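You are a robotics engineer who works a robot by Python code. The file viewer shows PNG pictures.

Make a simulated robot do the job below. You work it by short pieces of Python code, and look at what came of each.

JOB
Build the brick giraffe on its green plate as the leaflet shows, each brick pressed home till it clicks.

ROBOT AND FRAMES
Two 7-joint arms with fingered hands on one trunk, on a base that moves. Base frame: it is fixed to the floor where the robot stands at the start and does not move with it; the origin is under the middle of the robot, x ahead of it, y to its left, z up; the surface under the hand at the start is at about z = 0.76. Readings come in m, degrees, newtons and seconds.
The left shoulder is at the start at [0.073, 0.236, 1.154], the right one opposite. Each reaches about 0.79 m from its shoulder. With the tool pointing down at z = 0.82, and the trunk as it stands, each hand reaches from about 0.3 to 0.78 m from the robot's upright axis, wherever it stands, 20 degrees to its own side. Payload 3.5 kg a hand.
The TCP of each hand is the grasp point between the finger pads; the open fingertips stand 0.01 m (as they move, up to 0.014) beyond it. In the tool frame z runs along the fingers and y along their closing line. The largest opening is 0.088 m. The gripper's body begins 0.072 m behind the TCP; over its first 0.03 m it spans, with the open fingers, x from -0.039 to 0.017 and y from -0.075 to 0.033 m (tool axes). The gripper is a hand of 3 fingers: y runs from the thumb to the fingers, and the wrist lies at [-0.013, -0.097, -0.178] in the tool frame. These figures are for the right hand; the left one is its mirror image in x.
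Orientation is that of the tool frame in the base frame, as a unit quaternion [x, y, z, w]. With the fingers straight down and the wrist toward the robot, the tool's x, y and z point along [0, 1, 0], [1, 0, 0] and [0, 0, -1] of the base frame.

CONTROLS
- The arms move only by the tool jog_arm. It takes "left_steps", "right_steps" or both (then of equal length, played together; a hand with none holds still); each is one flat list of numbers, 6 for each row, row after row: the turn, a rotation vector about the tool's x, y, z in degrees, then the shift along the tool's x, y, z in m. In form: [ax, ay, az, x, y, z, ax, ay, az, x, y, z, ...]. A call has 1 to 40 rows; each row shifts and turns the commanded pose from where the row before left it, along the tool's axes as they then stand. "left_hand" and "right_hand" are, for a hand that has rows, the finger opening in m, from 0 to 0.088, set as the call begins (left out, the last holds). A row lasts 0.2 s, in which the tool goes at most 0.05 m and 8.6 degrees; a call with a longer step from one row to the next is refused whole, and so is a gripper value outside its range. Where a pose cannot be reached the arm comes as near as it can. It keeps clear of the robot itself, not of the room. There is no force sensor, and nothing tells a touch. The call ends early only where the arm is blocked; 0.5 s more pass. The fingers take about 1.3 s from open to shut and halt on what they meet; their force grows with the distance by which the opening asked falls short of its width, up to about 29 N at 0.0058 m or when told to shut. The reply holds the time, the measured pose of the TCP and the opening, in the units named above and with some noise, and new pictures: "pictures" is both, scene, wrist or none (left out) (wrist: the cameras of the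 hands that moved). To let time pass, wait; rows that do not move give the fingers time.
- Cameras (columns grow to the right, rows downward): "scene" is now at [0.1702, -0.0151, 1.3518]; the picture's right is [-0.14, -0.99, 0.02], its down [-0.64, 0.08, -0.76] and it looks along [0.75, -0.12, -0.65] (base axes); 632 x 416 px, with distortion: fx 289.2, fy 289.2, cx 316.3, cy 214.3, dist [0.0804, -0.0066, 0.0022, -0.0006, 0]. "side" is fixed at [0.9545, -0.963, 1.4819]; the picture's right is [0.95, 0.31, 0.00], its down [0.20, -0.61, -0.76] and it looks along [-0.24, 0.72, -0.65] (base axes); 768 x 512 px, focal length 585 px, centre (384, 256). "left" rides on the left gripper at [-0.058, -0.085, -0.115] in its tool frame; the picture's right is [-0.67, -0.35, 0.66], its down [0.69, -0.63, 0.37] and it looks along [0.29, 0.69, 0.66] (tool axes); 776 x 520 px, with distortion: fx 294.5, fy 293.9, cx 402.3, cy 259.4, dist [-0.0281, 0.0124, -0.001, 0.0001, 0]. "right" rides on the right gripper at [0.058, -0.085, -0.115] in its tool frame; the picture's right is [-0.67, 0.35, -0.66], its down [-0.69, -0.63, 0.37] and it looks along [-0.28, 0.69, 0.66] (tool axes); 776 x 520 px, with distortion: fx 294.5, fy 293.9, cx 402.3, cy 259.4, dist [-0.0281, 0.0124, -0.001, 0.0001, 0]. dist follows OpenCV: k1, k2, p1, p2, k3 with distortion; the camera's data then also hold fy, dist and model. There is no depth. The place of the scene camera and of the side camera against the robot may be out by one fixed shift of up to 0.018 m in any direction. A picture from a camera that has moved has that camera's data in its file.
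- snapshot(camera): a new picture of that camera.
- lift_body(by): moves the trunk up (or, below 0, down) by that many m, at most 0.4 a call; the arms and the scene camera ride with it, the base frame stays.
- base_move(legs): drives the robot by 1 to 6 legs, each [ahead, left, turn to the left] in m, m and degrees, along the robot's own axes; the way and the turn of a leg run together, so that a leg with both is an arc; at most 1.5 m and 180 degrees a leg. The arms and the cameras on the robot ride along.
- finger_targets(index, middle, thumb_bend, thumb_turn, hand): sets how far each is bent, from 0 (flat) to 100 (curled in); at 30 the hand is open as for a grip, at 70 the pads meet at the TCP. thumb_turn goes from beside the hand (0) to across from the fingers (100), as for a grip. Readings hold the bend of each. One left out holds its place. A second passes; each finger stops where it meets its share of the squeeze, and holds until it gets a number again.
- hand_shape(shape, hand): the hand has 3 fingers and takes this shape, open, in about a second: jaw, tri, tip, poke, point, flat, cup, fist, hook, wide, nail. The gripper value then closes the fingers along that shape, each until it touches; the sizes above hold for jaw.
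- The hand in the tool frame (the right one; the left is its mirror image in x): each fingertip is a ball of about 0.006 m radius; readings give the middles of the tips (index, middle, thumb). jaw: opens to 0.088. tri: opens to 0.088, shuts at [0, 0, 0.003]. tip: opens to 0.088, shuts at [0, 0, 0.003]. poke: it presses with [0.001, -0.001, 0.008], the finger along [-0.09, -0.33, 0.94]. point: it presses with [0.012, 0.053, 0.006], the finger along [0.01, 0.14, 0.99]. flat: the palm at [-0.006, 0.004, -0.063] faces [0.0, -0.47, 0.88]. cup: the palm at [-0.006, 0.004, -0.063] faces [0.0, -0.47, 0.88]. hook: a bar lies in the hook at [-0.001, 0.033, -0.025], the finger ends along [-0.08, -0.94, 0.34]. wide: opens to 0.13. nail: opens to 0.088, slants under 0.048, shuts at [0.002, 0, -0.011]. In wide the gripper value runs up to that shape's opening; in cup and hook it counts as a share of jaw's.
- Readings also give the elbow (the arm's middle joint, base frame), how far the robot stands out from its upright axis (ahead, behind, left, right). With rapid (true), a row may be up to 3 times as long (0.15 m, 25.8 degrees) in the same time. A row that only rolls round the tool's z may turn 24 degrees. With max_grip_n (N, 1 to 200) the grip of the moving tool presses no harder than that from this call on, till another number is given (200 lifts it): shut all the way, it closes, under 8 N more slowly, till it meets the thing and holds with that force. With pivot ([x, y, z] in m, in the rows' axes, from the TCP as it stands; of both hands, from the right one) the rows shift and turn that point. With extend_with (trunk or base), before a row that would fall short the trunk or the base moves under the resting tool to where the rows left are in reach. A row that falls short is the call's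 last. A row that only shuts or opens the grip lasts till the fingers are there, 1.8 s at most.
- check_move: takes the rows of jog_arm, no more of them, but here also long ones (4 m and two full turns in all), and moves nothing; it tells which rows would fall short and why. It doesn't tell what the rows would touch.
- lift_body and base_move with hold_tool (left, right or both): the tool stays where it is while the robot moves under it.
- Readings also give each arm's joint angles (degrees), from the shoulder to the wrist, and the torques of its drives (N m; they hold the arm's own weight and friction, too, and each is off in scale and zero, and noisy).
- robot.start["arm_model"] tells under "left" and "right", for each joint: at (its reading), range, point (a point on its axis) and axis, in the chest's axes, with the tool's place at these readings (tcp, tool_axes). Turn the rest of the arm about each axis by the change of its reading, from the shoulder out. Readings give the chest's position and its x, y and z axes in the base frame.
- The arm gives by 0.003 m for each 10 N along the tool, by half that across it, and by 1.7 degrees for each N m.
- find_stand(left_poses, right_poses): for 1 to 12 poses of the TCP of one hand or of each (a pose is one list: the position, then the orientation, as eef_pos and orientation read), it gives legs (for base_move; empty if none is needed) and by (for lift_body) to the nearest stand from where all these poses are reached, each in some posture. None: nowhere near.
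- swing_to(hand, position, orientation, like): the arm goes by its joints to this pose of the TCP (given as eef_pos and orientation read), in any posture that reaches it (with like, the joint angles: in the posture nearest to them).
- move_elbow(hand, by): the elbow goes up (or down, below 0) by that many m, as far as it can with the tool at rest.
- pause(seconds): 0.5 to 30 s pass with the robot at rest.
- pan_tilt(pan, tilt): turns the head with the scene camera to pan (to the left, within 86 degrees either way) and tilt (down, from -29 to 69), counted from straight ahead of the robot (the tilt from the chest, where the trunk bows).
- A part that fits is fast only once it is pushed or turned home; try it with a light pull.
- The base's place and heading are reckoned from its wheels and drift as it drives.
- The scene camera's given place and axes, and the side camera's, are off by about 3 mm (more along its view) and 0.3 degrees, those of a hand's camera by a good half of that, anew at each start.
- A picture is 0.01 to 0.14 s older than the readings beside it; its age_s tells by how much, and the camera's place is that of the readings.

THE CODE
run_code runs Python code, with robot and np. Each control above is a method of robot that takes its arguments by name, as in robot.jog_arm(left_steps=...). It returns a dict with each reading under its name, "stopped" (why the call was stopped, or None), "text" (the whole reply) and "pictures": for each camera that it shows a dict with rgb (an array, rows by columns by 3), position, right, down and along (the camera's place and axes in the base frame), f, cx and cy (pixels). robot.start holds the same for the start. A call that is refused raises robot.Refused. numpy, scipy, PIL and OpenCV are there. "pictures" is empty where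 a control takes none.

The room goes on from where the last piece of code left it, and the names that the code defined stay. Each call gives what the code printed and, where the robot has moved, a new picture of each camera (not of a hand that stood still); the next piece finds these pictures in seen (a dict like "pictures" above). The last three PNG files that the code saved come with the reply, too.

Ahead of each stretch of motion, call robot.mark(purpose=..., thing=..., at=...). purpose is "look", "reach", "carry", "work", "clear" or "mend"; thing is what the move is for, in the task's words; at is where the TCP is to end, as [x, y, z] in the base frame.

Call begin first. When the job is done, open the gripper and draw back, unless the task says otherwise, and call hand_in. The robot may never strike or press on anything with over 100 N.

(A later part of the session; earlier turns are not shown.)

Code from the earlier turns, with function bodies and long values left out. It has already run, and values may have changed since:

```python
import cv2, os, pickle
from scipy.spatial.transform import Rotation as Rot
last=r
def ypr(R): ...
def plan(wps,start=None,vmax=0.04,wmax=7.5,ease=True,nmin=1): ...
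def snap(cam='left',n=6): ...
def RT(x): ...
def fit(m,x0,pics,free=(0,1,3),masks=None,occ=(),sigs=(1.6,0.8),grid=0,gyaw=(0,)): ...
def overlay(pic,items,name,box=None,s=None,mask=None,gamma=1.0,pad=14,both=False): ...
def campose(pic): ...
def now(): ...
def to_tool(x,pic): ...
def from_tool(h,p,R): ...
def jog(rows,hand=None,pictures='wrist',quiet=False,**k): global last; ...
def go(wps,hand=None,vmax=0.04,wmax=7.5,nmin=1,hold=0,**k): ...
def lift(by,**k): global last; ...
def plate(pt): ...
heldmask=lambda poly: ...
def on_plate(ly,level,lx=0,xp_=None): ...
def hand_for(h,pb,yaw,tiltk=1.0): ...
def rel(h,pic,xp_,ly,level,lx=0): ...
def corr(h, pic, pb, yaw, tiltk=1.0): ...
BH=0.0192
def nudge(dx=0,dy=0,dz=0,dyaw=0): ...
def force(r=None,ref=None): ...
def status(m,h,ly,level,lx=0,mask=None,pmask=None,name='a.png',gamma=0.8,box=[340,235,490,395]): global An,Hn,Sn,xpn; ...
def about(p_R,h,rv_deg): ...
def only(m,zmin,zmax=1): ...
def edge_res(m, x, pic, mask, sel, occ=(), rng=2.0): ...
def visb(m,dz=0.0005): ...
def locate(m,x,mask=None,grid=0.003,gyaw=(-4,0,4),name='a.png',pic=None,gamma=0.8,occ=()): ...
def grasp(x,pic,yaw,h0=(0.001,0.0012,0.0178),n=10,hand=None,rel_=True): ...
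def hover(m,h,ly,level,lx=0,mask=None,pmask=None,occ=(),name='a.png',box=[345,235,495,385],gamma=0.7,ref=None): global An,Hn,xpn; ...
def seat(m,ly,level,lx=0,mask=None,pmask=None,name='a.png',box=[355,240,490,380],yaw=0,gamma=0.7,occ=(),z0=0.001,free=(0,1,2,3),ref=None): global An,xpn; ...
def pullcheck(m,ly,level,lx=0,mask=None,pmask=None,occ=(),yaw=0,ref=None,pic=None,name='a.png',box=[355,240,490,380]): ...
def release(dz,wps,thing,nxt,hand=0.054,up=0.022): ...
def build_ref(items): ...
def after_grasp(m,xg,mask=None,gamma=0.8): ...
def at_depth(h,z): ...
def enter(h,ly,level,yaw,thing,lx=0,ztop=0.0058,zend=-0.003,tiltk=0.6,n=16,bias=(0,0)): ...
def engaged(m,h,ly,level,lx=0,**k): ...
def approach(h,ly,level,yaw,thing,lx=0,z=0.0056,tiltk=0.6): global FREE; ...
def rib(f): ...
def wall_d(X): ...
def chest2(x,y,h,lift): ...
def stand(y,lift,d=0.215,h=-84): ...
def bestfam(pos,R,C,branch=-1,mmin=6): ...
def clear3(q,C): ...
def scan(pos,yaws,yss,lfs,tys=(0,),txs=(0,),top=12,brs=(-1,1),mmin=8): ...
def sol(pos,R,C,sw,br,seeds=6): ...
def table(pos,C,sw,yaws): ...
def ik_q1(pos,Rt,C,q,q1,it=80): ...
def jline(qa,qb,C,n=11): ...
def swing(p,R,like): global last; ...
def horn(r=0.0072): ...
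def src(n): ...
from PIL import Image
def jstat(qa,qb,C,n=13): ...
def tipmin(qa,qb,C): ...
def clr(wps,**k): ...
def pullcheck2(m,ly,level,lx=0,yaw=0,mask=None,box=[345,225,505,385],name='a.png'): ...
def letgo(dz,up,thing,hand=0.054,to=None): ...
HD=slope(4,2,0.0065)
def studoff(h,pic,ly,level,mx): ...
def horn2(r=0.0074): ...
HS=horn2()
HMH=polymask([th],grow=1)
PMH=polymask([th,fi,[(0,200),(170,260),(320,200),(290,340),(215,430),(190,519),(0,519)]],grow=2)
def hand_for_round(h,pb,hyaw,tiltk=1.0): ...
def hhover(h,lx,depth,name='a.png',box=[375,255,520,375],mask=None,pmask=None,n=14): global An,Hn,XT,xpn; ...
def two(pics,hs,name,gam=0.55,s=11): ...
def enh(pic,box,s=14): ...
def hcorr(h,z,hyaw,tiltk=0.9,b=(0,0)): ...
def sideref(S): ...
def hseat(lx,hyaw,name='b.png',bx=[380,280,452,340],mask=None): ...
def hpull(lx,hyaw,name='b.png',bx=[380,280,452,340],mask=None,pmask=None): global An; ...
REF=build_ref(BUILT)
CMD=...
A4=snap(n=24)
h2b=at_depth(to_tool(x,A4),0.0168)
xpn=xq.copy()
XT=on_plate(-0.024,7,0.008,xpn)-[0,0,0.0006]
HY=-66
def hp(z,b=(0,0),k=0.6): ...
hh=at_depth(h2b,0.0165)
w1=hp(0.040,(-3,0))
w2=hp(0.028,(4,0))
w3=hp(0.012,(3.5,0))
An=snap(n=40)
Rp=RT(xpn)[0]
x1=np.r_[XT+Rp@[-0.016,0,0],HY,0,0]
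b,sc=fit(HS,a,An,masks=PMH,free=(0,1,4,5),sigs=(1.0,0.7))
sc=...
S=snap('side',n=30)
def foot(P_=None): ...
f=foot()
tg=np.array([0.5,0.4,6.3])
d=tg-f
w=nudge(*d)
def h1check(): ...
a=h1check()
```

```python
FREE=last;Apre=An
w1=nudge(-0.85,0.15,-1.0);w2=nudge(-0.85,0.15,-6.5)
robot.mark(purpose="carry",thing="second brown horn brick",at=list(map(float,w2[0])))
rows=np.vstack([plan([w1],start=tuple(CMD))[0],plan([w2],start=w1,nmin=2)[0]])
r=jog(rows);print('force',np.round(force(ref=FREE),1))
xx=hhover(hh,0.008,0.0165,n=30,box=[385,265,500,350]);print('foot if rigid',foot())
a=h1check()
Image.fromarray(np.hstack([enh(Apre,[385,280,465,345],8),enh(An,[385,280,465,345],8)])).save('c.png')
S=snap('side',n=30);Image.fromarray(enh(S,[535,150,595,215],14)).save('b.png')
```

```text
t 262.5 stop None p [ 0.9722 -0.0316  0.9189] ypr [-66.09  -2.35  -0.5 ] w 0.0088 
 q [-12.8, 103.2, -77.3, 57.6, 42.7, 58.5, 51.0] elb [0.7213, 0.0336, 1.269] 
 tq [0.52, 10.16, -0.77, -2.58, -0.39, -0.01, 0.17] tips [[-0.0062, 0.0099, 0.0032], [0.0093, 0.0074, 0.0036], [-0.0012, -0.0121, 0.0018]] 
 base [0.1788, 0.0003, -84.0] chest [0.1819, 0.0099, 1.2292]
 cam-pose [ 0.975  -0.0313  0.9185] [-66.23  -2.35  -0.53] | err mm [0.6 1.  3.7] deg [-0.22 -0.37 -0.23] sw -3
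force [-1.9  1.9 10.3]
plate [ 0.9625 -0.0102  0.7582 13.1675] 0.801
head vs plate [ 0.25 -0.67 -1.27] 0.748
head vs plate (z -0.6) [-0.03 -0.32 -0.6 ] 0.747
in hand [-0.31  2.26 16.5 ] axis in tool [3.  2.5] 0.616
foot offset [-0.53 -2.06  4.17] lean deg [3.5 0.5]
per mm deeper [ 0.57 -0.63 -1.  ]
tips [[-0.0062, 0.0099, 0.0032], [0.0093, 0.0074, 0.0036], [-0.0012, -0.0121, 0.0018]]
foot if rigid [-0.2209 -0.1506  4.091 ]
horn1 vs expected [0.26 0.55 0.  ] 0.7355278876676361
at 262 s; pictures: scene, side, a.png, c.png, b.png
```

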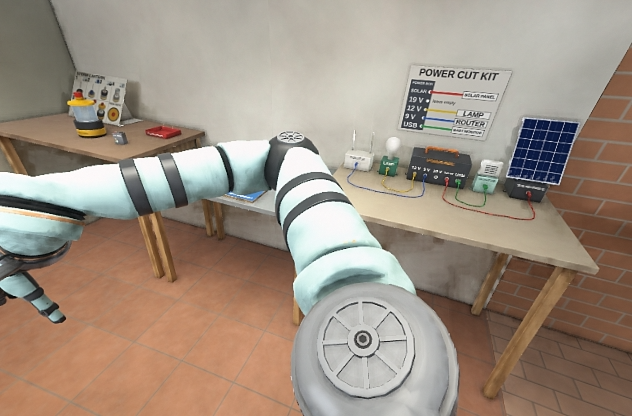

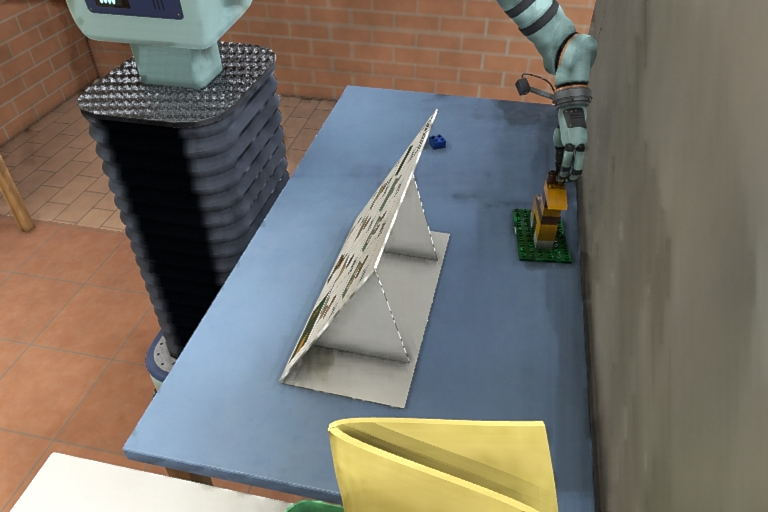

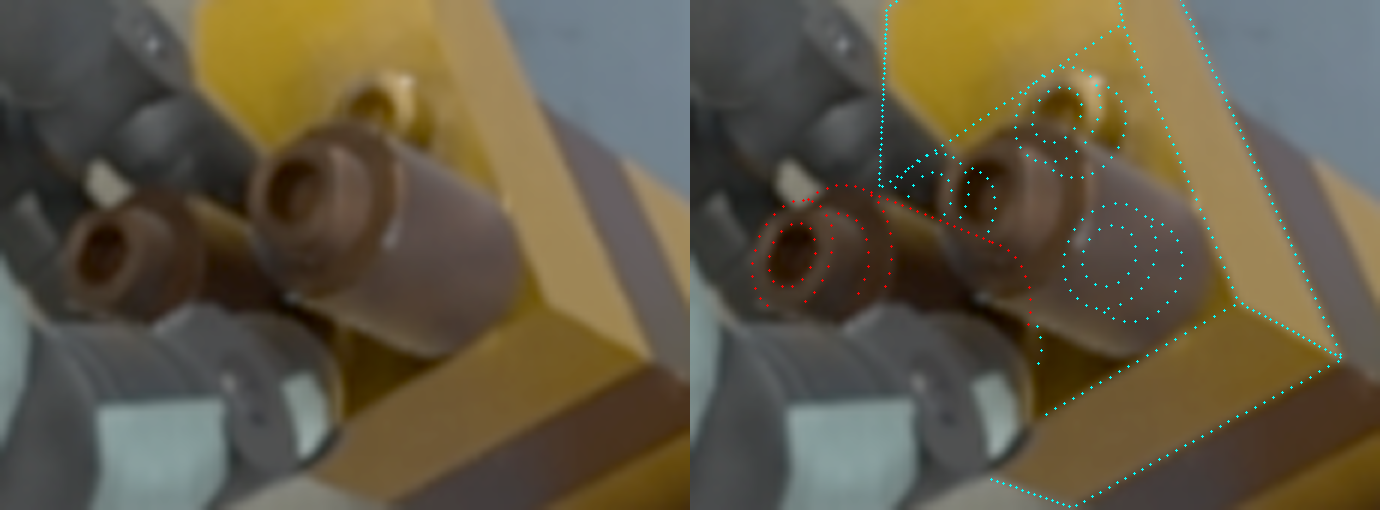

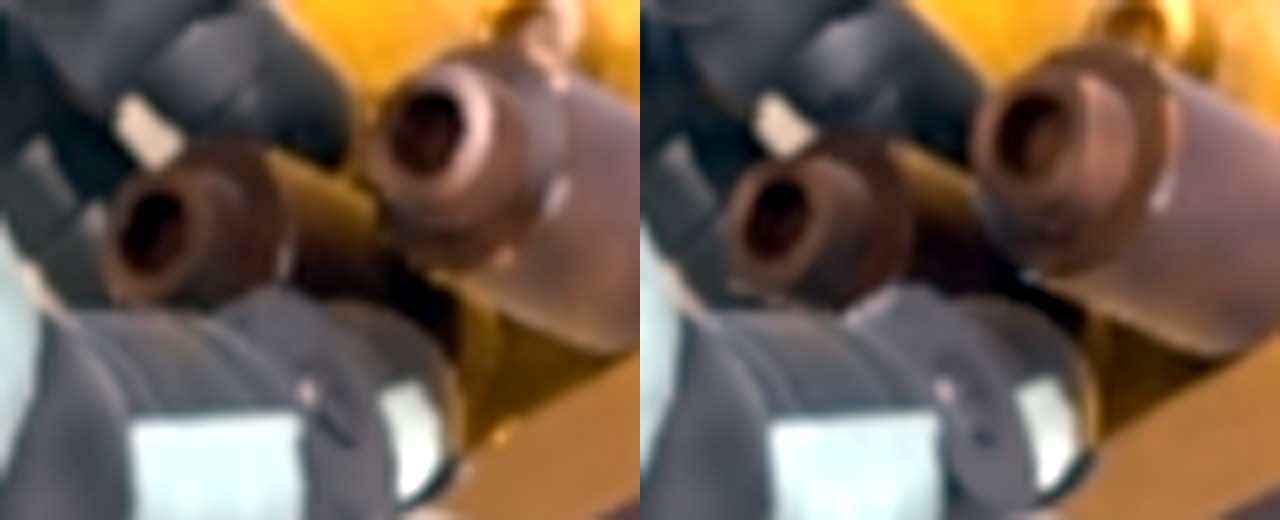

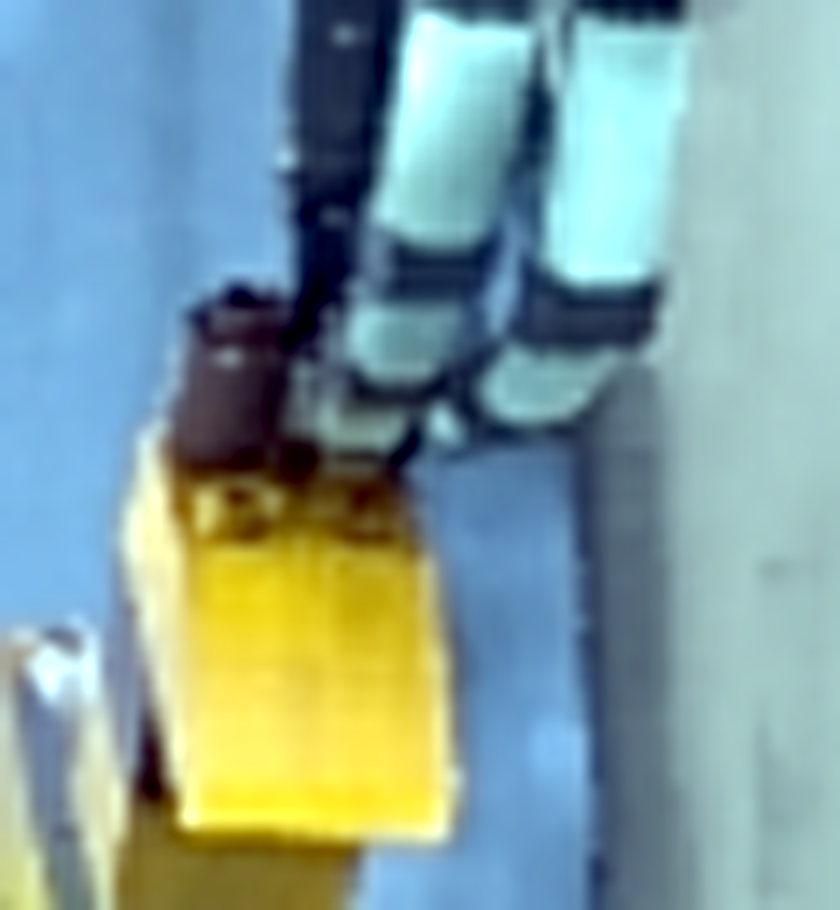

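```python
print('model z levels',np.unique(np.round(HS.P[:,2]*1e3,2))[[0,-3,-2,-1]],'BH',BH)
rr=np.hypot(HS.P[:,0],HS.P[:,1]);print(np.unique(np.round(rr*1e3,2)))
print('HD top',HD.P[:,2].max()-BH)
Arest=snap(n=40);An=Arest
Rp=RT(xpn)[0]
# mask out horn 1 as occluder
x1=h1check()
SH=HD.P[:,2].max()-BH
for z in (0.003,0.004,0.0045,0.005,0.0056):
    x0=np.r_[XT+[0,0,z],HY,0,0]
    x,sc=fit(HS,x0,An,masks=HMH,free=(0,1),occ=[(HS,x1)],grid=0.002,sigs=(1.0,0.7))
    print(z,'upright: offset',np.round(Rp.T@(x[:3]-XT)*1e3,2),'%.3f'%sc,'in hand',np.round(to_tool(x,An)[0]*1e3,2))
overlay(An,[(HS,x),(HS,x1)],'a.png',box=[385,270,495,345],both=True,gamma=0.6,mask=HMH)
```

```text
model z levels [ 0.5  17.69 19.2  23.6 ] BH 0.0192
[2.8 4.8 7.4]
HD top 0.004400000000000001
horn1 vs expected [0.28 0.55 0.  ] 0.7353156824068235
0.003 upright: offset [ 1.35 -2.86  3.  ] 0.631 in hand [ 1.4   3.34 17.7 ]
0.004 upright: offset [ 0.71 -2.09  4.  ] 0.641 in hand [ 0.9   2.51 16.67]
0.0045 upright: offset [ 0.39 -1.7   4.5 ] 0.643 in hand [ 0.66  2.08 16.16]
0.005 upright: offset [ 0.11 -1.27  5.  ] 0.650 in hand [ 0.46  1.64 15.64]
0.0056 upright: offset [-0.29 -0.79  5.6 ] 0.656 in hand [ 0.15  1.11 15.02]
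at 262 s; pictures: a.png
```

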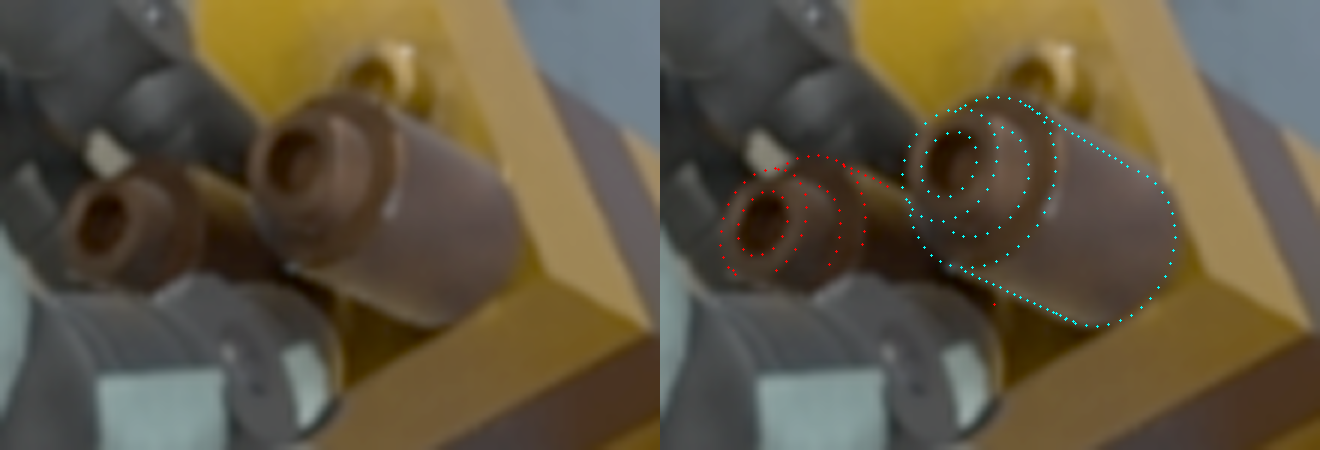

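```python
x0=np.r_[XT+[0,0,0.0044],HY,0,0]
xr,sc=fit(HS,x0,Arest,masks=HMH,free=(0,1),occ=[(HS,x1)],grid=0.002,sigs=(1.0,0.7));hrest=to_tool(xr,Arest);print(np.round(hrest[0]*1e3,2))
w1=nudge(0,0,4.2);w2=nudge(-0.5,1.3,5.4)
robot.mark(purpose="mend",thing="second brown horn brick",at=list(map(float,w2[0])))
rows=np.vstack([plan([w1],start=tuple(CMD))[0],plan([w2],start=w1)[0]])
r=jog(rows);print('force',np.round(force(ref=FREE),1))
xx=hhover(hh,0.008,0.0165,n=40,box=[385,265,500,350]);print('foot (old hh)',foot())
x1=h1check();Rp=RT(xpn)[0]
xb=from_tool(hrest,*campose(An));print('foot (hrest)',np.round(Rp.T@(xb[:3]-XT)*1e3,2))
for z in (0.005,0.0055,0.006,0.0065,0.007):
    x0=np.r_[XT+[0,0,z],HY,0,0]
    x,sc=fit(HS,x0,An,masks=HMH,free=(0,1),occ=[(HS,x1)],grid=0.002,sigs=(1.0,0.7))
    print(z,'upright: offset',np.round(Rp.T@(x[:3]-XT)*1e3,2),'%.3f'%sc,'in hand',np.round(to_tool(x,An)[0]*1e3,2))
Image.fromarray(np.hstack([enh(P_,[385,280,455,345],7) for P_ in (Apre,Arest,An)])).save('c.png')
```

```text
[ 0.71  2.17 16.26]
t 263.2 stop None p [ 0.9714 -0.0304  0.9193] ypr [-66.09  -2.22  -0.59] w 0.0089 
 q [-13.2, 103.9, -77.4, 58.6, 43.2, 58.7, 50.5] elb [0.7219, 0.0337, 1.2732] 
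 tq [-0.09, 13.68, -0.95, -3.91, 0.31, 0.18, 0.16] tips [[-0.0062, 0.0099, 0.0032], [0.0093, 0.0074, 0.0036], [-0.0012, -0.0121, 0.0018]] 
 base [0.1788, 0.0003, -84.0] chest [0.1836, 0.0113, 1.2294]
 cam-pose [ 0.9735 -0.0295  0.9193] [-66.17  -2.25  -0.61] | err mm [-0.2  1.7 -0.9] deg [-0.16 -0.27 -0.18] sw -4
force [-0.8 -0.2  2.6]
plate [ 0.9615 -0.0088  0.7583 13.2227] 0.797
head vs plate [ 0.26 -0.66 -1.32] 0.746
head vs plate (z -0.6) [-0.01 -0.29 -0.6 ] 0.746
in hand [ 0.28  2.17 16.5 ] axis in tool [0.1 0.9] 0.565
foot offset [-0.45 -1.37  4.84] lean deg [0.4 1.5]
per mm deeper [ 0.57 -0.63 -1.  ]
tips [[-0.0062, 0.0099, 0.0032], [0.0093, 0.0074, 0.0036], [-0.0012, -0.0121, 0.0018]]
foot (old hh) [-0.7127  0.3389  4.769 ]
horn1 vs expected [0.24 0.65 0.  ] 0.7562755341823176
foot (hrest) [-0.03 -1.29  5.07]
0.005 upright: offset [-0.5  -0.77  5.  ] 0.627 in hand [ 0.34  1.57 16.31]
0.0055 upright: offset [-0.8  -0.39  5.5 ] 0.628 in hand [ 0.11  1.16 15.8 ]
0.006 upright: offset [-1.11 -0.01  6.  ] 0.628 in hand [-0.12  0.75 15.29]
0.0065 upright: offset [-1.44  0.37  6.5 ] 0.627 in hand [-0.38  0.34 14.77]
0.007 upright: offset [-1.82  0.8   7.  ] 0.626 in hand [-0.69 -0.14 14.26]
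at 263 s; pictures: scene, side, a.png, c.png
```

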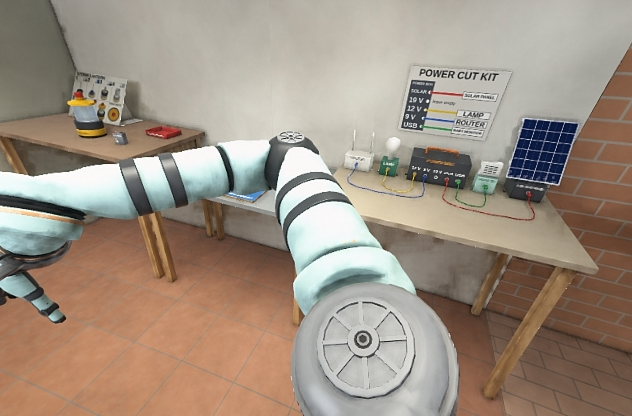

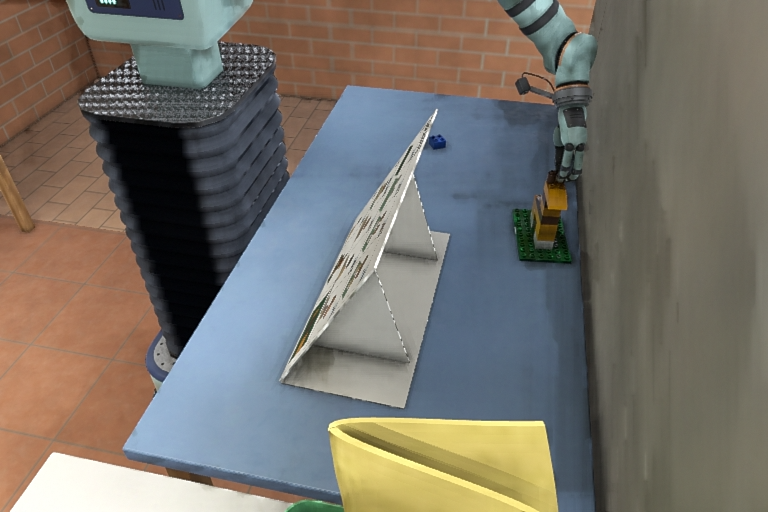

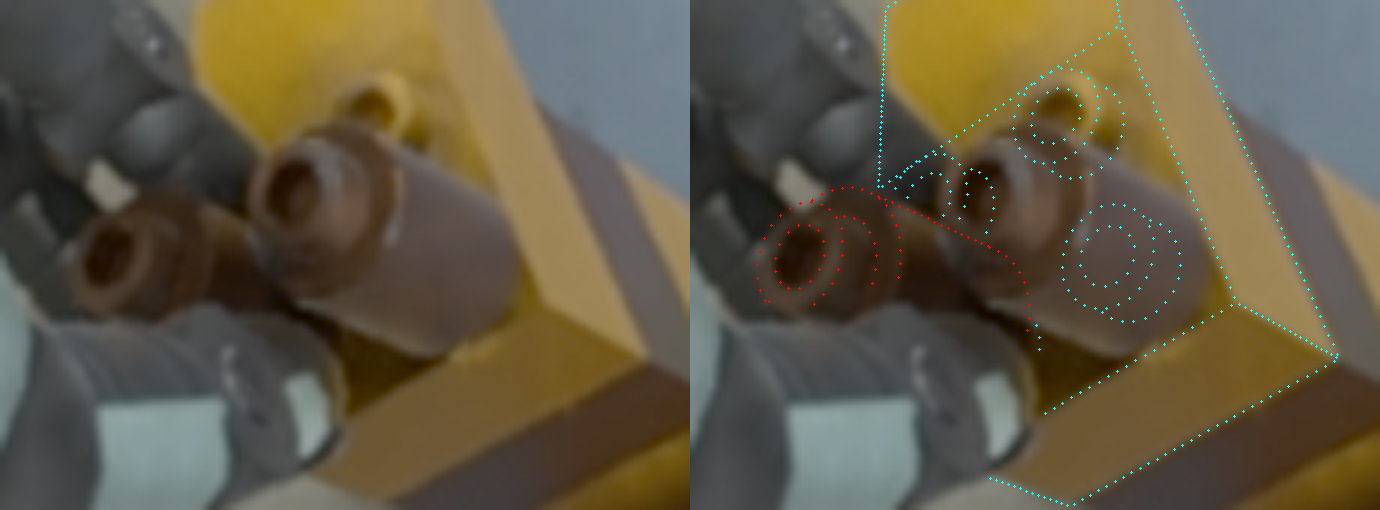

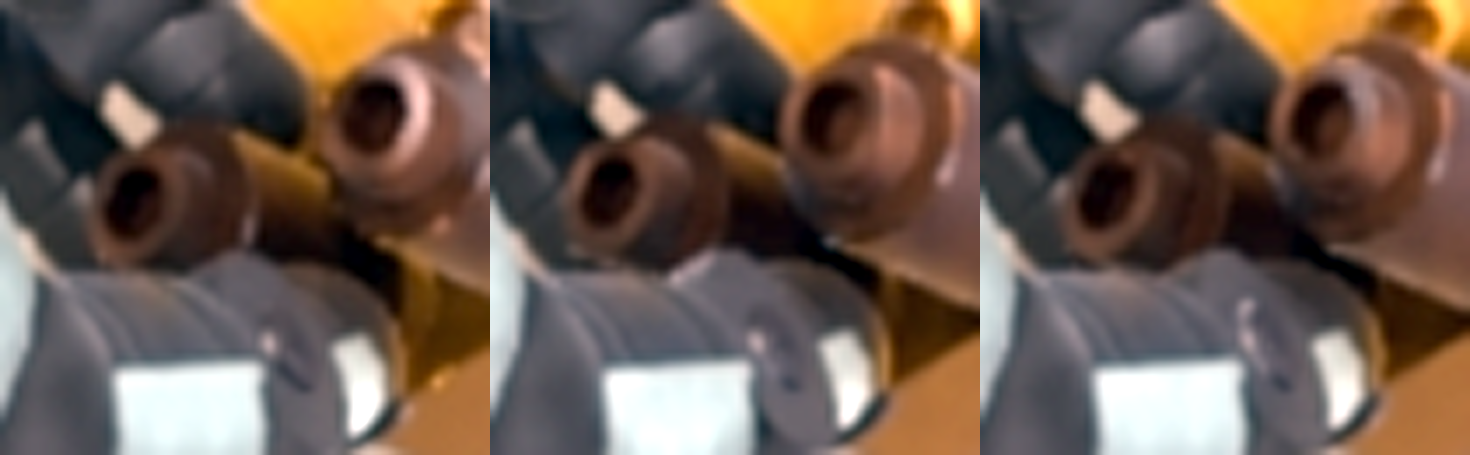

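```python
An=snap(n=80)
def enh2(pic,box,s=14,g=0.5,hi=120):
    c=pic['rgb'][box[1]:box[3],box[0]:box[2]].astype(np.float32)
    c=cv2.resize(c,None,fx=s,fy=s,interpolation=cv2.INTER_CUBIC)
    return np.uint8(np.clip((c-5)/hi,0,1)**g*255)
bx=[394,292,452,340]
ims=[enh2(P_,bx,11) for P_ in (A4,Apre,Arest,An)]
for im in ims:
    for u in range(400,452,10): cv2.line(im,(int((u-bx[0]+.5)*11),0),(int((u-bx[0]+.5)*11),8),(0,255,255),1)
    for v in range(300,340,10): cv2.line(im,(0,int((v-bx[1]+.5)*11)),(8,int((v-bx[1]+.5)*11)),(0,255,255),1)
Image.fromarray(np.vstack([np.hstack(ims[:2]),np.hstack(ims[2:])])).save('a.png')
```

```text
at 263 s; pictures: a.png
```

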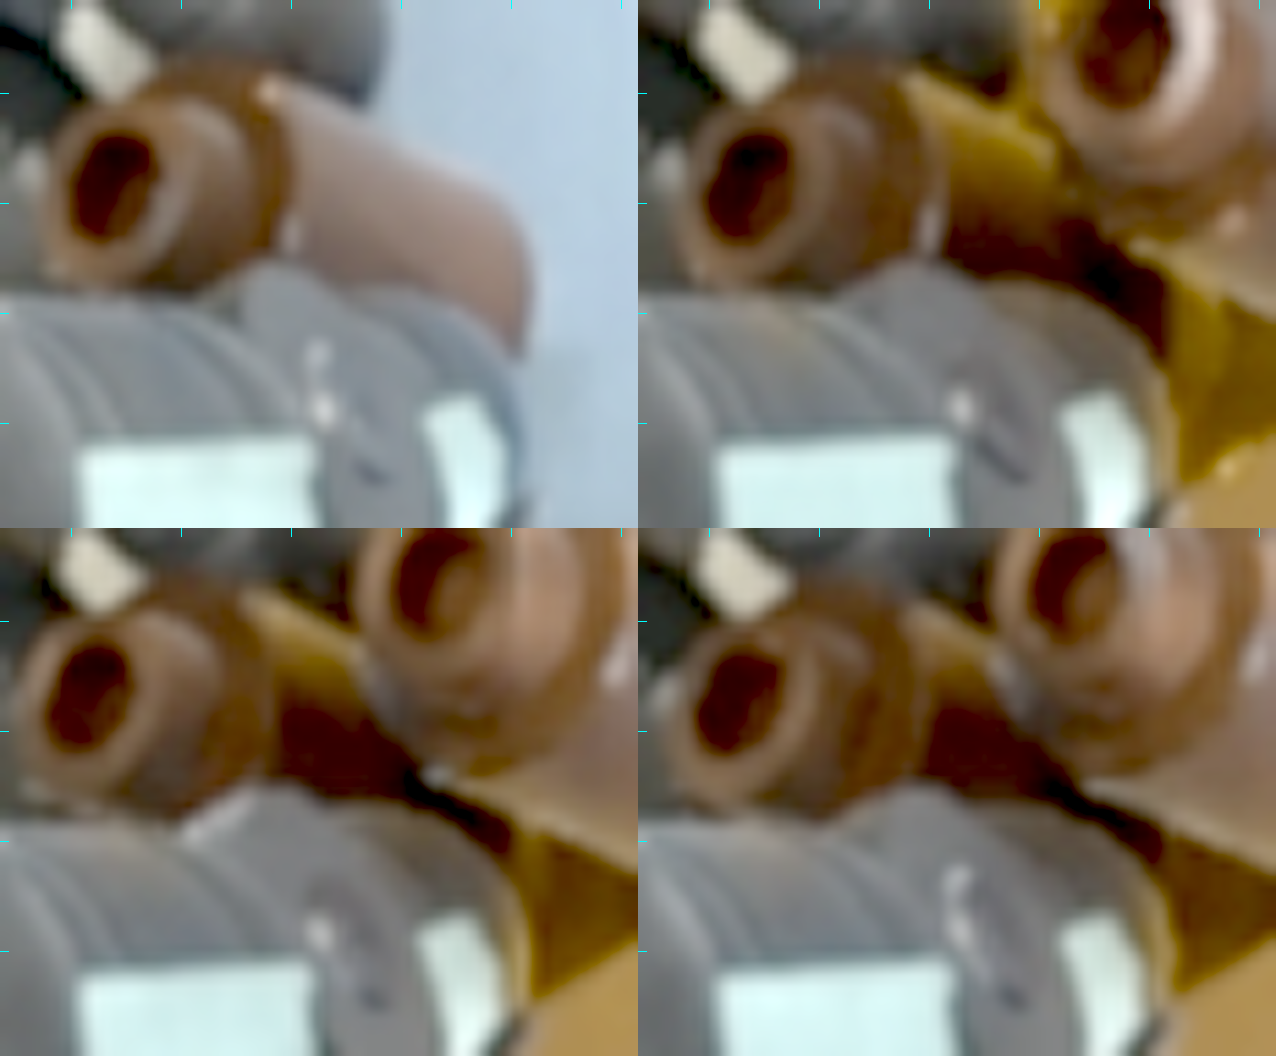

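```python
def mkh(p,ax):
    a=np.array([np.sin(np.radians(ax[0])),np.sin(np.radians(ax[1])),0]);a[2]=-np.sqrt(1-a@a)
    up=np.array([0,0,-1.]);rv=np.cross(up,a);rv=rv/np.linalg.norm(rv)*np.arcsin(np.linalg.norm(rv))
    return (np.array(p)*1e-3,Rot.from_rotvec(rv).as_matrix()@np.array([[0,1,0],[1,0,0],[0,0,-1.]]))
hc=mkh((0.94,0.57,16.93),(-1.5,6.2));print(np.degrees(hc[1][:2,2]))
xx=hhover(hc,0.008,0.01693,n=40,box=[385,265,500,350]);x1=h1check();Rp=RT(xpn)[0]
xb=from_tool(hc,*campose(An));print('foot (chain)',np.round(Rp.T@(xb[:3]-XT)*1e3,2),'lean',np.round(np.degrees((Rp.T@RT(xb)[0][:,2])[:2]),1))
overlay(An,[(HS,xb),(HS,x1)],'a.png',box=[385,270,495,345],both=True,gamma=0.5,mask=HMH)
w=hcorr(hc,0.0060,HY,tiltk=0.8,b=(0.2,0.9));print(w[0]-CMD[0],ypr(w[1]))
w0=nudge(0,0,1.2)
clr([w0,w])
```

```text
[-1.4998  6.1879]
plate [ 0.9615 -0.0088  0.7583 13.2247] 0.799
head vs plate [ 0.22 -0.61 -1.22] 0.748
head vs plate (z -0.6) [-0.01 -0.29 -0.6 ] 0.748
in hand [ 0.54  2.47 16.93] axis in tool [-0.   1.1] 0.569
foot offset [-0.15 -1.63  4.42] lean deg [0.3 1.2]
per mm deeper [ 0.57 -0.63 -1.  ]
tips [[-0.0062, 0.0099, 0.0032], [0.0093, 0.0074, 0.0036], [-0.0012, -0.0121, 0.0018]]
horn1 vs expected [0.24 0.62 0.  ] 0.7583701879381572
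foot (chain) [-0.1   0.31  4.34] lean [-0.2 -4. ]
[-0.      0.0014  0.0016] [-65.7637  -4.7047  -1.3933]
clear [0.169 0.138 0.023] margin 43 end q [-14. 103. -77.  58.  46.  61.  48.] 1
at 263 s; pictures: a.png
```

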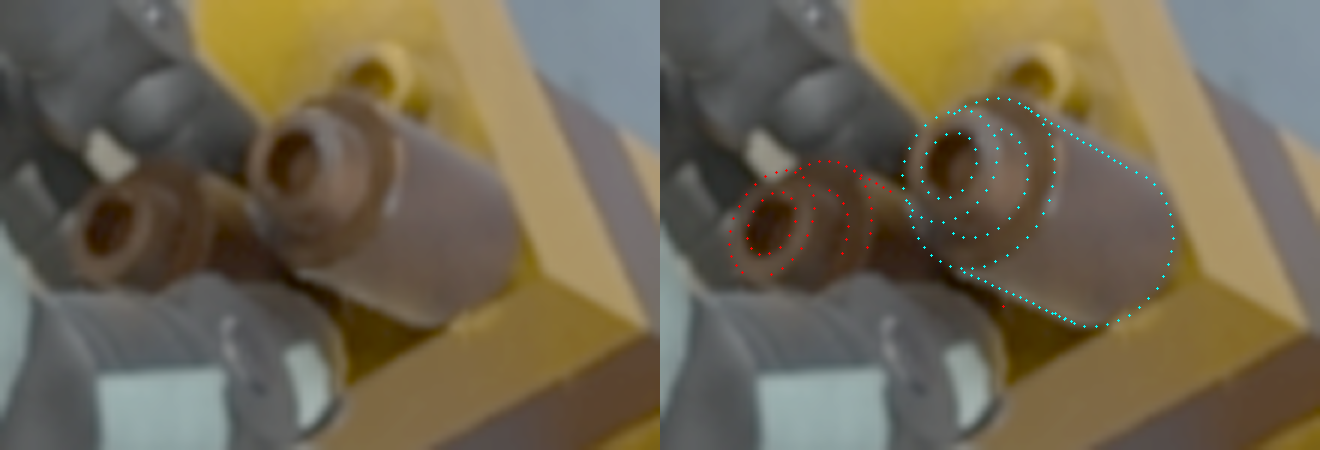

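```python
robot.mark(purpose="mend",thing="second brown horn brick",at=list(map(float,w[0])))
rows=np.vstack([plan([w0],start=tuple(CMD))[0],plan([w],start=w0,nmin=2)[0]])
r=jog(rows);print('force',np.round(force(ref=FREE),1));Aold=An
xx=hhover(hc,0.008,0.01693,n=50,box=[385,265,500,350]);x1=h1check();Rp=RT(xpn)[0]
xb=from_tool(hc,*campose(An));print('foot (chain)',np.round(Rp.T@(xb[:3]-XT)*1e3,2),'lean',np.round(np.degrees((Rp.T@RT(xb)[0][:,2])[:2]),1))
for z in (0.005,0.0055,0.006,0.0065):
    x0=np.r_[XT+[0,0,z],HY,0,0]
    x,sc=fit(HS,x0,An,masks=HMH,free=(0,1),occ=[(HS,x1)],grid=0.002,sigs=(1.0,0.7))
    print(z,'upright: offset',np.round(Rp.T@(x[:3]-XT)*1e3,2),'%.3f'%sc,'in hand',np.round(to_tool(x,An)[0]*1e3,2))
overlay(An,[(HS,xb),(HS,x1)],'a.png',box=[385,270,495,345],both=True,gamma=0.5,mask=HMH)
ims=[enh2(P_,bx,11) for P_ in (Aold,An)];Image.fromarray(np.hstack(ims)).save('c.png')
```

```text
t 264.0 stop None p [ 0.9716 -0.0268  0.921 ] ypr [-65.55  -4.91  -1.18] w 0.0077 
 q [-15.0, 103.7, -77.5, 59.1, 47.3, 61.3, 46.7] elb [0.7233, 0.0346, 1.2736] 
 tq [0.97, 14.0, -0.63, -4.07, 0.18, 0.13, 0.27] tips [[-0.0049, 0.0093, 0.0043], [0.0088, 0.0072, 0.0032], [-0.002, -0.0126, 0.0029]] 
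 base [0.1787, 0.0003, -84.0] chest [0.1836, 0.0115, 1.2295]
 cam-pose [ 0.9724 -0.0266  0.9219] [-65.64  -4.81  -1.15] | err mm [-1.3  3.2  0. ] deg [ 0.   -0.26  0.14] sw -6
force [-1.6  1.3  2.8]
plate [ 0.9619 -0.0099  0.7579 13.4095] 0.769
head vs plate [-0.22  0.68  0.46] 0.731
head vs plate (z -0.6) [ 0.19  0.01 -0.6 ] 0.729
in hand [-0.61  1.75 16.93] axis in tool [1.3 0.9] 0.571
foot offset [-2.19  2.01  7.51] lean deg [1.7 4.3]
per mm deeper [ 0.58 -0.68 -1.  ]
tips [[-0.0049, 0.0093, 0.0043], [0.0088, 0.0072, 0.0032], [-0.002, -0.0126, 0.0029]]
horn1 vs expected [0.2  0.87 0.  ] 0.7387952812529662
foot (chain) [-0.9   3.45  7.38] lean [-0.1 -1.4]
0.005 upright: offset [0.2  1.21 5.  ] 0.577 in hand [ 1.64  2.77 19.49]
0.0055 upright: offset [-0.71  1.96  5.5 ] 0.573 in hand [ 0.88  1.9  18.93]
0.006 upright: offset [-1.03  2.41  6.  ] 0.578 in hand [ 0.64  1.44 18.4 ]
0.0065 upright: offset [-1.31  2.77  6.5 ] 0.577 in hand [ 0.42  1.08 17.87]
at 264 s; pictures: scene, side, a.png, c.png
```

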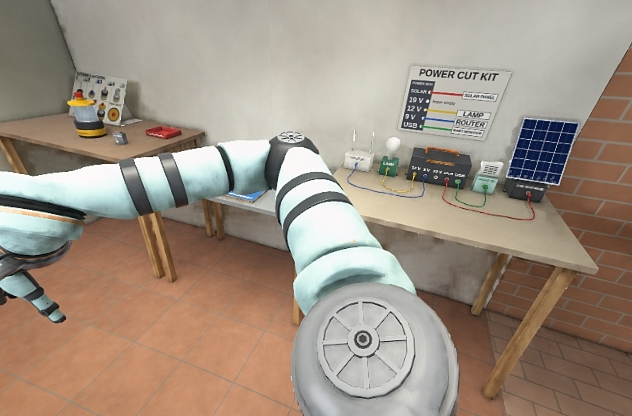

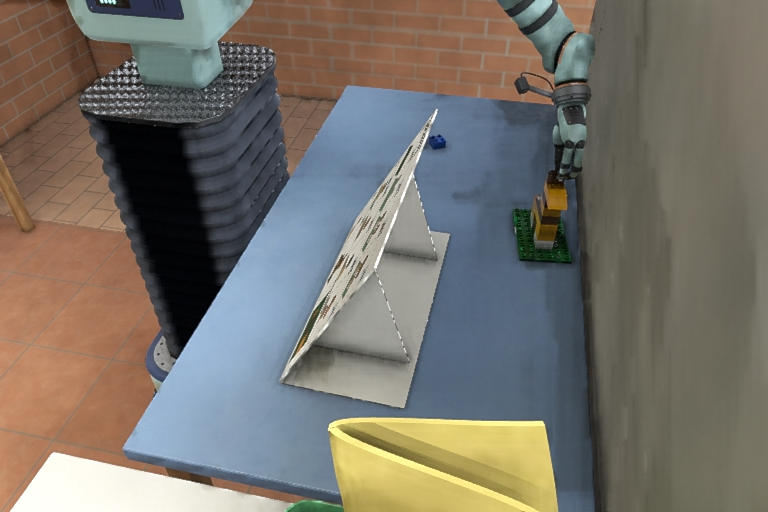

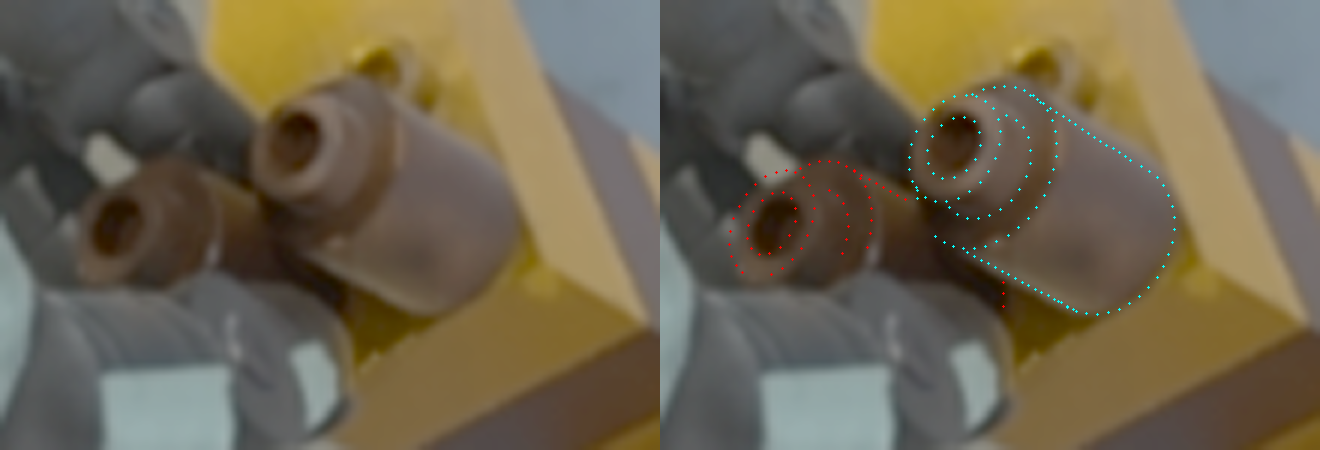

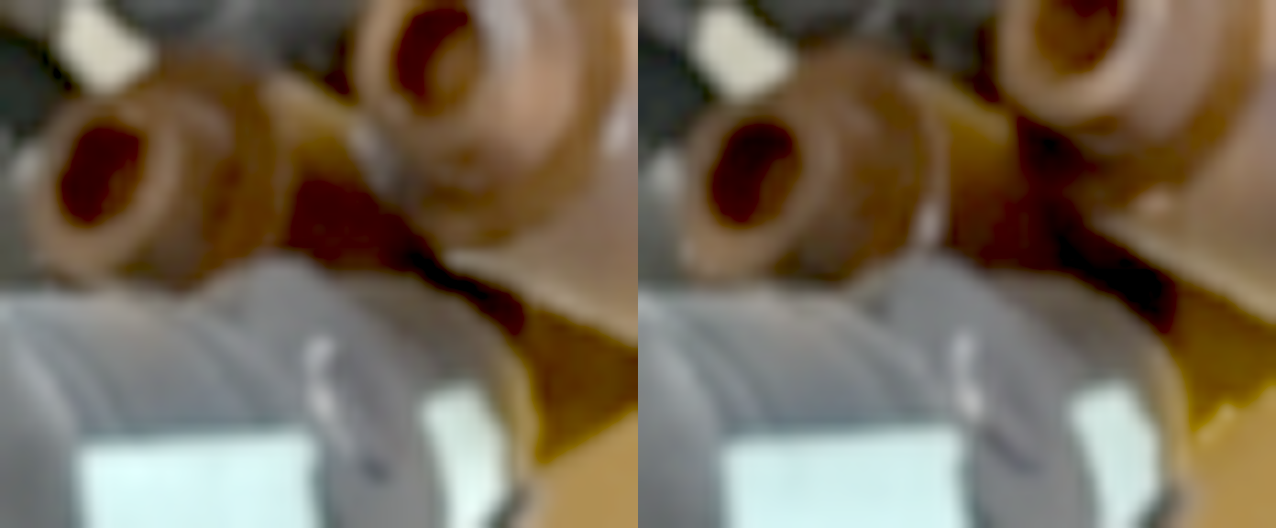

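```python
hc=mkh((0.62,0.57,17.6),(-1.5,6.2))
def status(n=50,zs=(0.005,0.0055,0.006,0.0065)):
    global x1,xb
    xx=hhover(hc,0.008,hc[0][2],n=n,box=[385,265,500,350]);x1=h1check();Rp=RT(xpn)[0]
    T1=x1[:3]+Rp@[0.016,0,0]
    xb=from_tool(hc,*campose(An));print('foot (chain) vs horn1 target',np.round(Rp.T@(xb[:3]-T1)*1e3,2),'lean',np.round(np.degrees((Rp.T@RT(xb)[0][:,2])[:2]),1))
    for z in zs:
        x0=np.r_[T1+[0,0,z],HY,0,0]
        x,sc=fit(HS,x0,An,masks=HMH,free=(0,1),occ=[(HS,x1)],grid=0.002,sigs=(1.0,0.7))
        print(z,'upright: vs horn1 target',np.round(Rp.T@(x[:3]-T1)*1e3,2),'%.3f'%sc,'in hand',np.round(to_tool(x,An)[0]*1e3,2))
    overlay(An,[(HS,xb),(HS,x1)],'a.png',box=[385,270,495,345],both=True,gamma=0.5,mask=HMH)
    Image.fromarray(np.hstack([enh2(P_,bx,11) for P_ in (Aold,An)])).save('c.png')
w=nudge(1.3,-2.3,-1.1)
robot.mark(purpose="mend",thing="second brown horn brick",at=list(map(float,w[0])))
Aold=An;r=go([w],nmin=2);print('force',np.round(force(ref=FREE),1));status()
```

```text
t 264.9 stop None p [ 0.9736 -0.028   0.9195] ypr [-65.55  -4.91  -1.18] w 0.0085 
 q [-14.5, 103.2, -77.3, 58.3, 46.6, 61.0, 47.5] elb [0.723, 0.0339, 1.2707] 
 tq [-0.05, 14.72, -0.9, -4.12, 0.34, 0.22, 0.15] tips [[-0.0052, 0.0083, 0.0026], [0.0088, 0.0072, 0.0032], [-0.002, -0.0126, 0.0029]] 
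 base [0.1788, 0.0003, -84.0] chest [0.1836, 0.0113, 1.2295]
 cam-pose [ 0.9731 -0.0292  0.9208] [-65.64  -4.94  -1.17] | err mm [-2.3  2.5  0. ] deg [-0.12 -0.3   0.15] sw -5
force [ 0.  -0.5  0.1]
plate [ 0.9603 -0.0092  0.7592 13.181 ] 0.800
head vs plate [ 0.17 -0.36 -0.78] 0.722
head vs plate (z -0.6) [ 0.09 -0.25 -0.6 ] 0.723
in hand [-0.29  2.68 17.6 ] axis in tool [ 1.3 -1.8] 0.624
foot offset [ 0.03 -2.39  4.54] lean deg [1.1 7.1]
per mm deeper [ 0.59 -0.69 -1.  ]
tips [[-0.0052, 0.0083, 0.0026], [0.0088, 0.0072, 0.0032], [-0.002, -0.0126, 0.0029]]
horn1 vs expected [-0.   0.8  0. ] 0.7269005474283723
foot (chain) vs horn1 target [ 0.52 -0.95  4.34] lean [-0.1 -1.3]
0.005 upright: vs horn1 target [ 0.14 -0.44  5.  ] 0.596 in hand [ 0.33  0.05 16.9 ]
0.0055 upright: vs horn1 target [-0.7   0.31  5.5 ] 0.609 in hand [-0.36 -0.8  16.34]
0.006 upright: vs horn1 target [-1.04  0.72  6.  ] 0.619 in hand [-0.62 -1.23 15.81]
0.0065 upright: vs horn1 target [-1.35  1.1   6.5 ] 0.628 in hand [-0.87 -1.62 15.27]
at 265 s; pictures: scene, side, a.png, c.png
```

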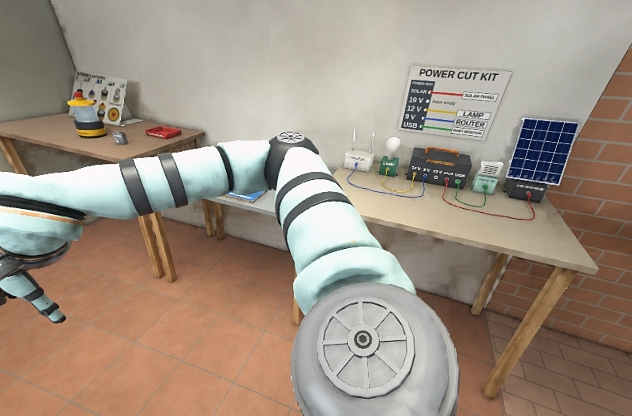

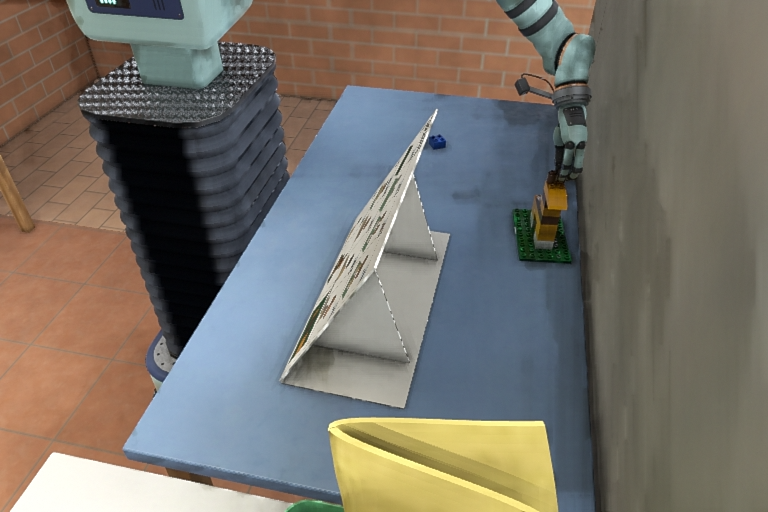

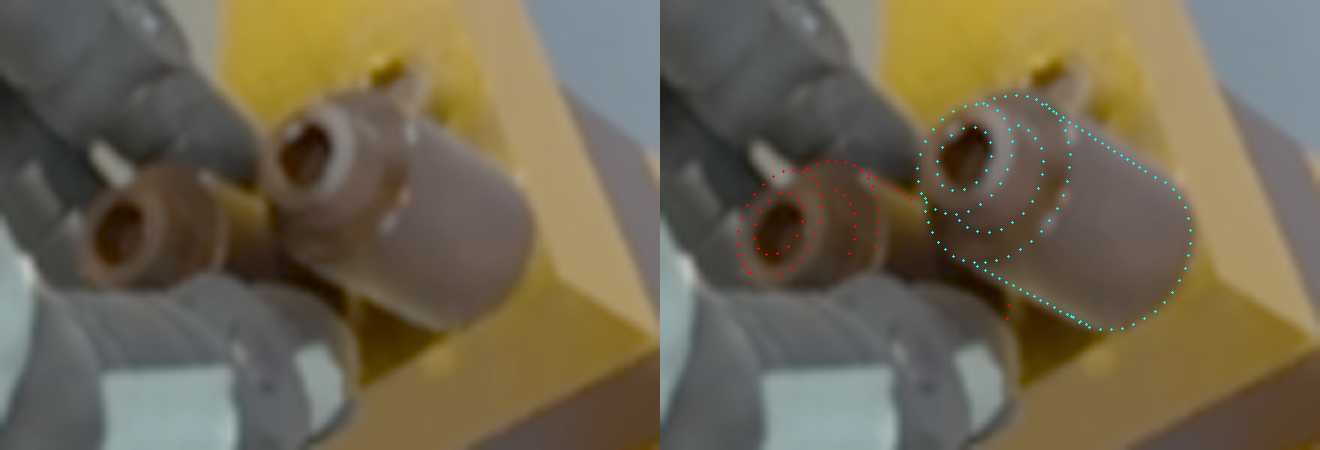

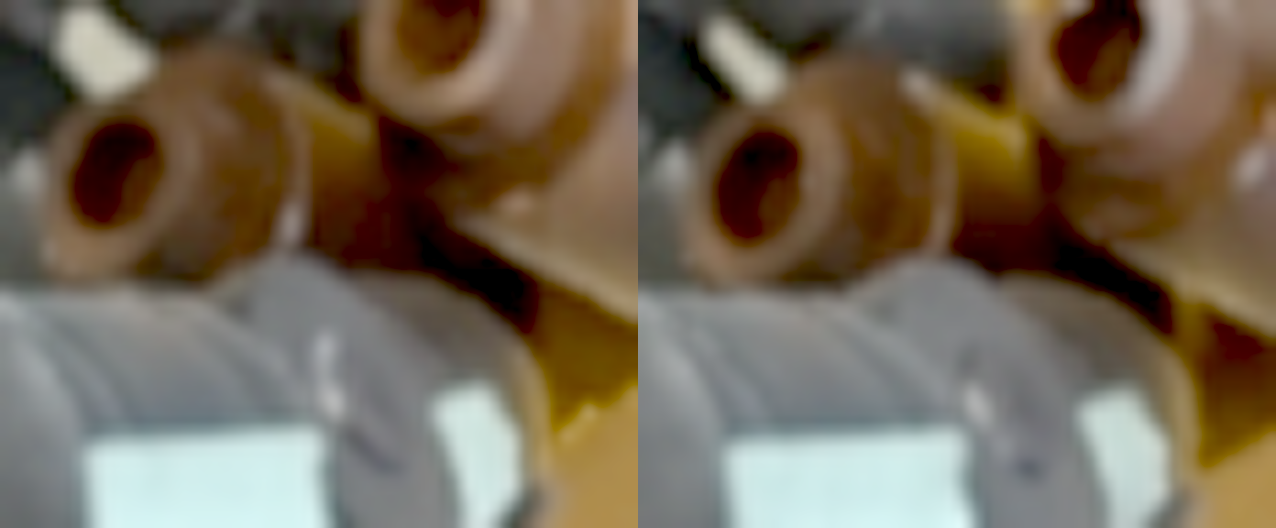

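```python
import copy
print({k:(getattr(v,'shape',None) or type(v)) for k,v in vars(HS).items()})
def sub(m,k):
    o=copy.copy(m)
    for a,v in vars(m).items():
        if isinstance(v,np.ndarray) and v.shape[:1]==m.P.shape[:1]: setattr(o,a,v[k])
    return o
HT=sub(HS,HS.P[:,2]>0.0190);HU=sub(HS,HS.P[:,2]>0.0230)
An=snap(n=80);Rp=RT(xpn)[0]
for nm,M in (('top',HT),('stud',HU)):
    a,s1=fit(M,x1,An,masks=PMH,free=(0,1),sigs=(0.9,0.6));T1=a[:3]+Rp@[0.016,0,0]
    print(nm,'horn1',np.round(Rp.T@(T1-XT)*1e3,2),'%.3f'%s1)
    for z in (0.0045,0.005,0.0055):
        x0=np.r_[T1+[0,0,z]+Rp@[0.59,-0.69,0]*(0.005-z),HY,0,0]
        b,s2=fit(M,x0,An,masks=HMH,free=(0,1),occ=[(HS,x1)],sigs=(0.9,0.6))
        print('  ',z,np.round(Rp.T@(b[:3]-T1)*1e3,2),'%.3f'%s2,'in hand',np.round(to_tool(b,An)[0]*1e3,2))
overlay(An,[(HU,b),(HU,a)],'a.png',box=[390,280,455,325],both=True,gamma=0.5,mask=HMH)
# camera height over the plate, several ways
for P_,nm in ((Apre,'pre'),(Arest,'rest'),(Aold,'old'),(An,'now')):
    o=[]
    for z0 in (-0.001,0.001):
        x_,sc=fit(REF,xpn+[0,0,z0,0,0,0],P_,masks=PMH,free=range(6),sigs=(1.2,0.7));R_,t_=RT(x_)
        o.append(np.round(R_.T@(campose(P_)[0]-on_plate(-0.024,7,0.008,x_))*1e3,2));o.append(round(sc,3))
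    print(nm,o,np.round(x_[3:],2))
```

```text
{'solids': <class 'list'>, 'P': (178, 3), 'T': (178, 3), 'W': (178,), 'cyl': <class 'list'>}
top horn1 [-0.18  0.49  0.  ] 0.722
   0.0045 [ 0.83 -0.11  4.5 ] 0.666 in hand [ 0.85  0.1  17.4 ]
   0.005 [0.49 0.28 5.  ] 0.663 in hand [ 0.58 -0.32 16.86]
   0.0055 [0.16 0.64 5.5 ] 0.658 in hand [ 0.31 -0.68 16.34]
stud horn1 [-0.33  0.67  0.  ] 1.000
   0.0045 [ 0.84 -0.06  4.5 ] 0.800 in hand [ 0.75 -0.16 17.37]
   0.005 [0.5  0.31 5.  ] 0.805 in hand [ 0.48 -0.55 16.84]
   0.0055 [0.16 0.68 5.5 ] 0.806 in hand [ 0.21 -0.94 16.31]
pre [array([ 1.1 ,  0.29, 21.54]), np.float64(0.804), array([ 1.1 ,  0.29, 21.55]), np.float64(0.803)] [13.3  -0.09 -0.23]
rest [array([-0.23,  0.27, 19.52]), np.float64(0.805), array([-0.22,  0.27, 19.55]), np.float64(0.805)] [13.2  -0.19 -0.11]
old [array([-0.97,  3.53, 21.89]), np.float64(0.799), array([-0.97,  3.53, 21.88]), np.float64(0.799)] [13.19 -0.11 -0.74]
now [array([ 0.27,  1.14, 20.72]), np.float64(0.801), array([ 0.27,  1.14, 20.72]), np.float64(0.801)] [13.18 -0.12 -0.15]
at 265 s; pictures: a.png
```

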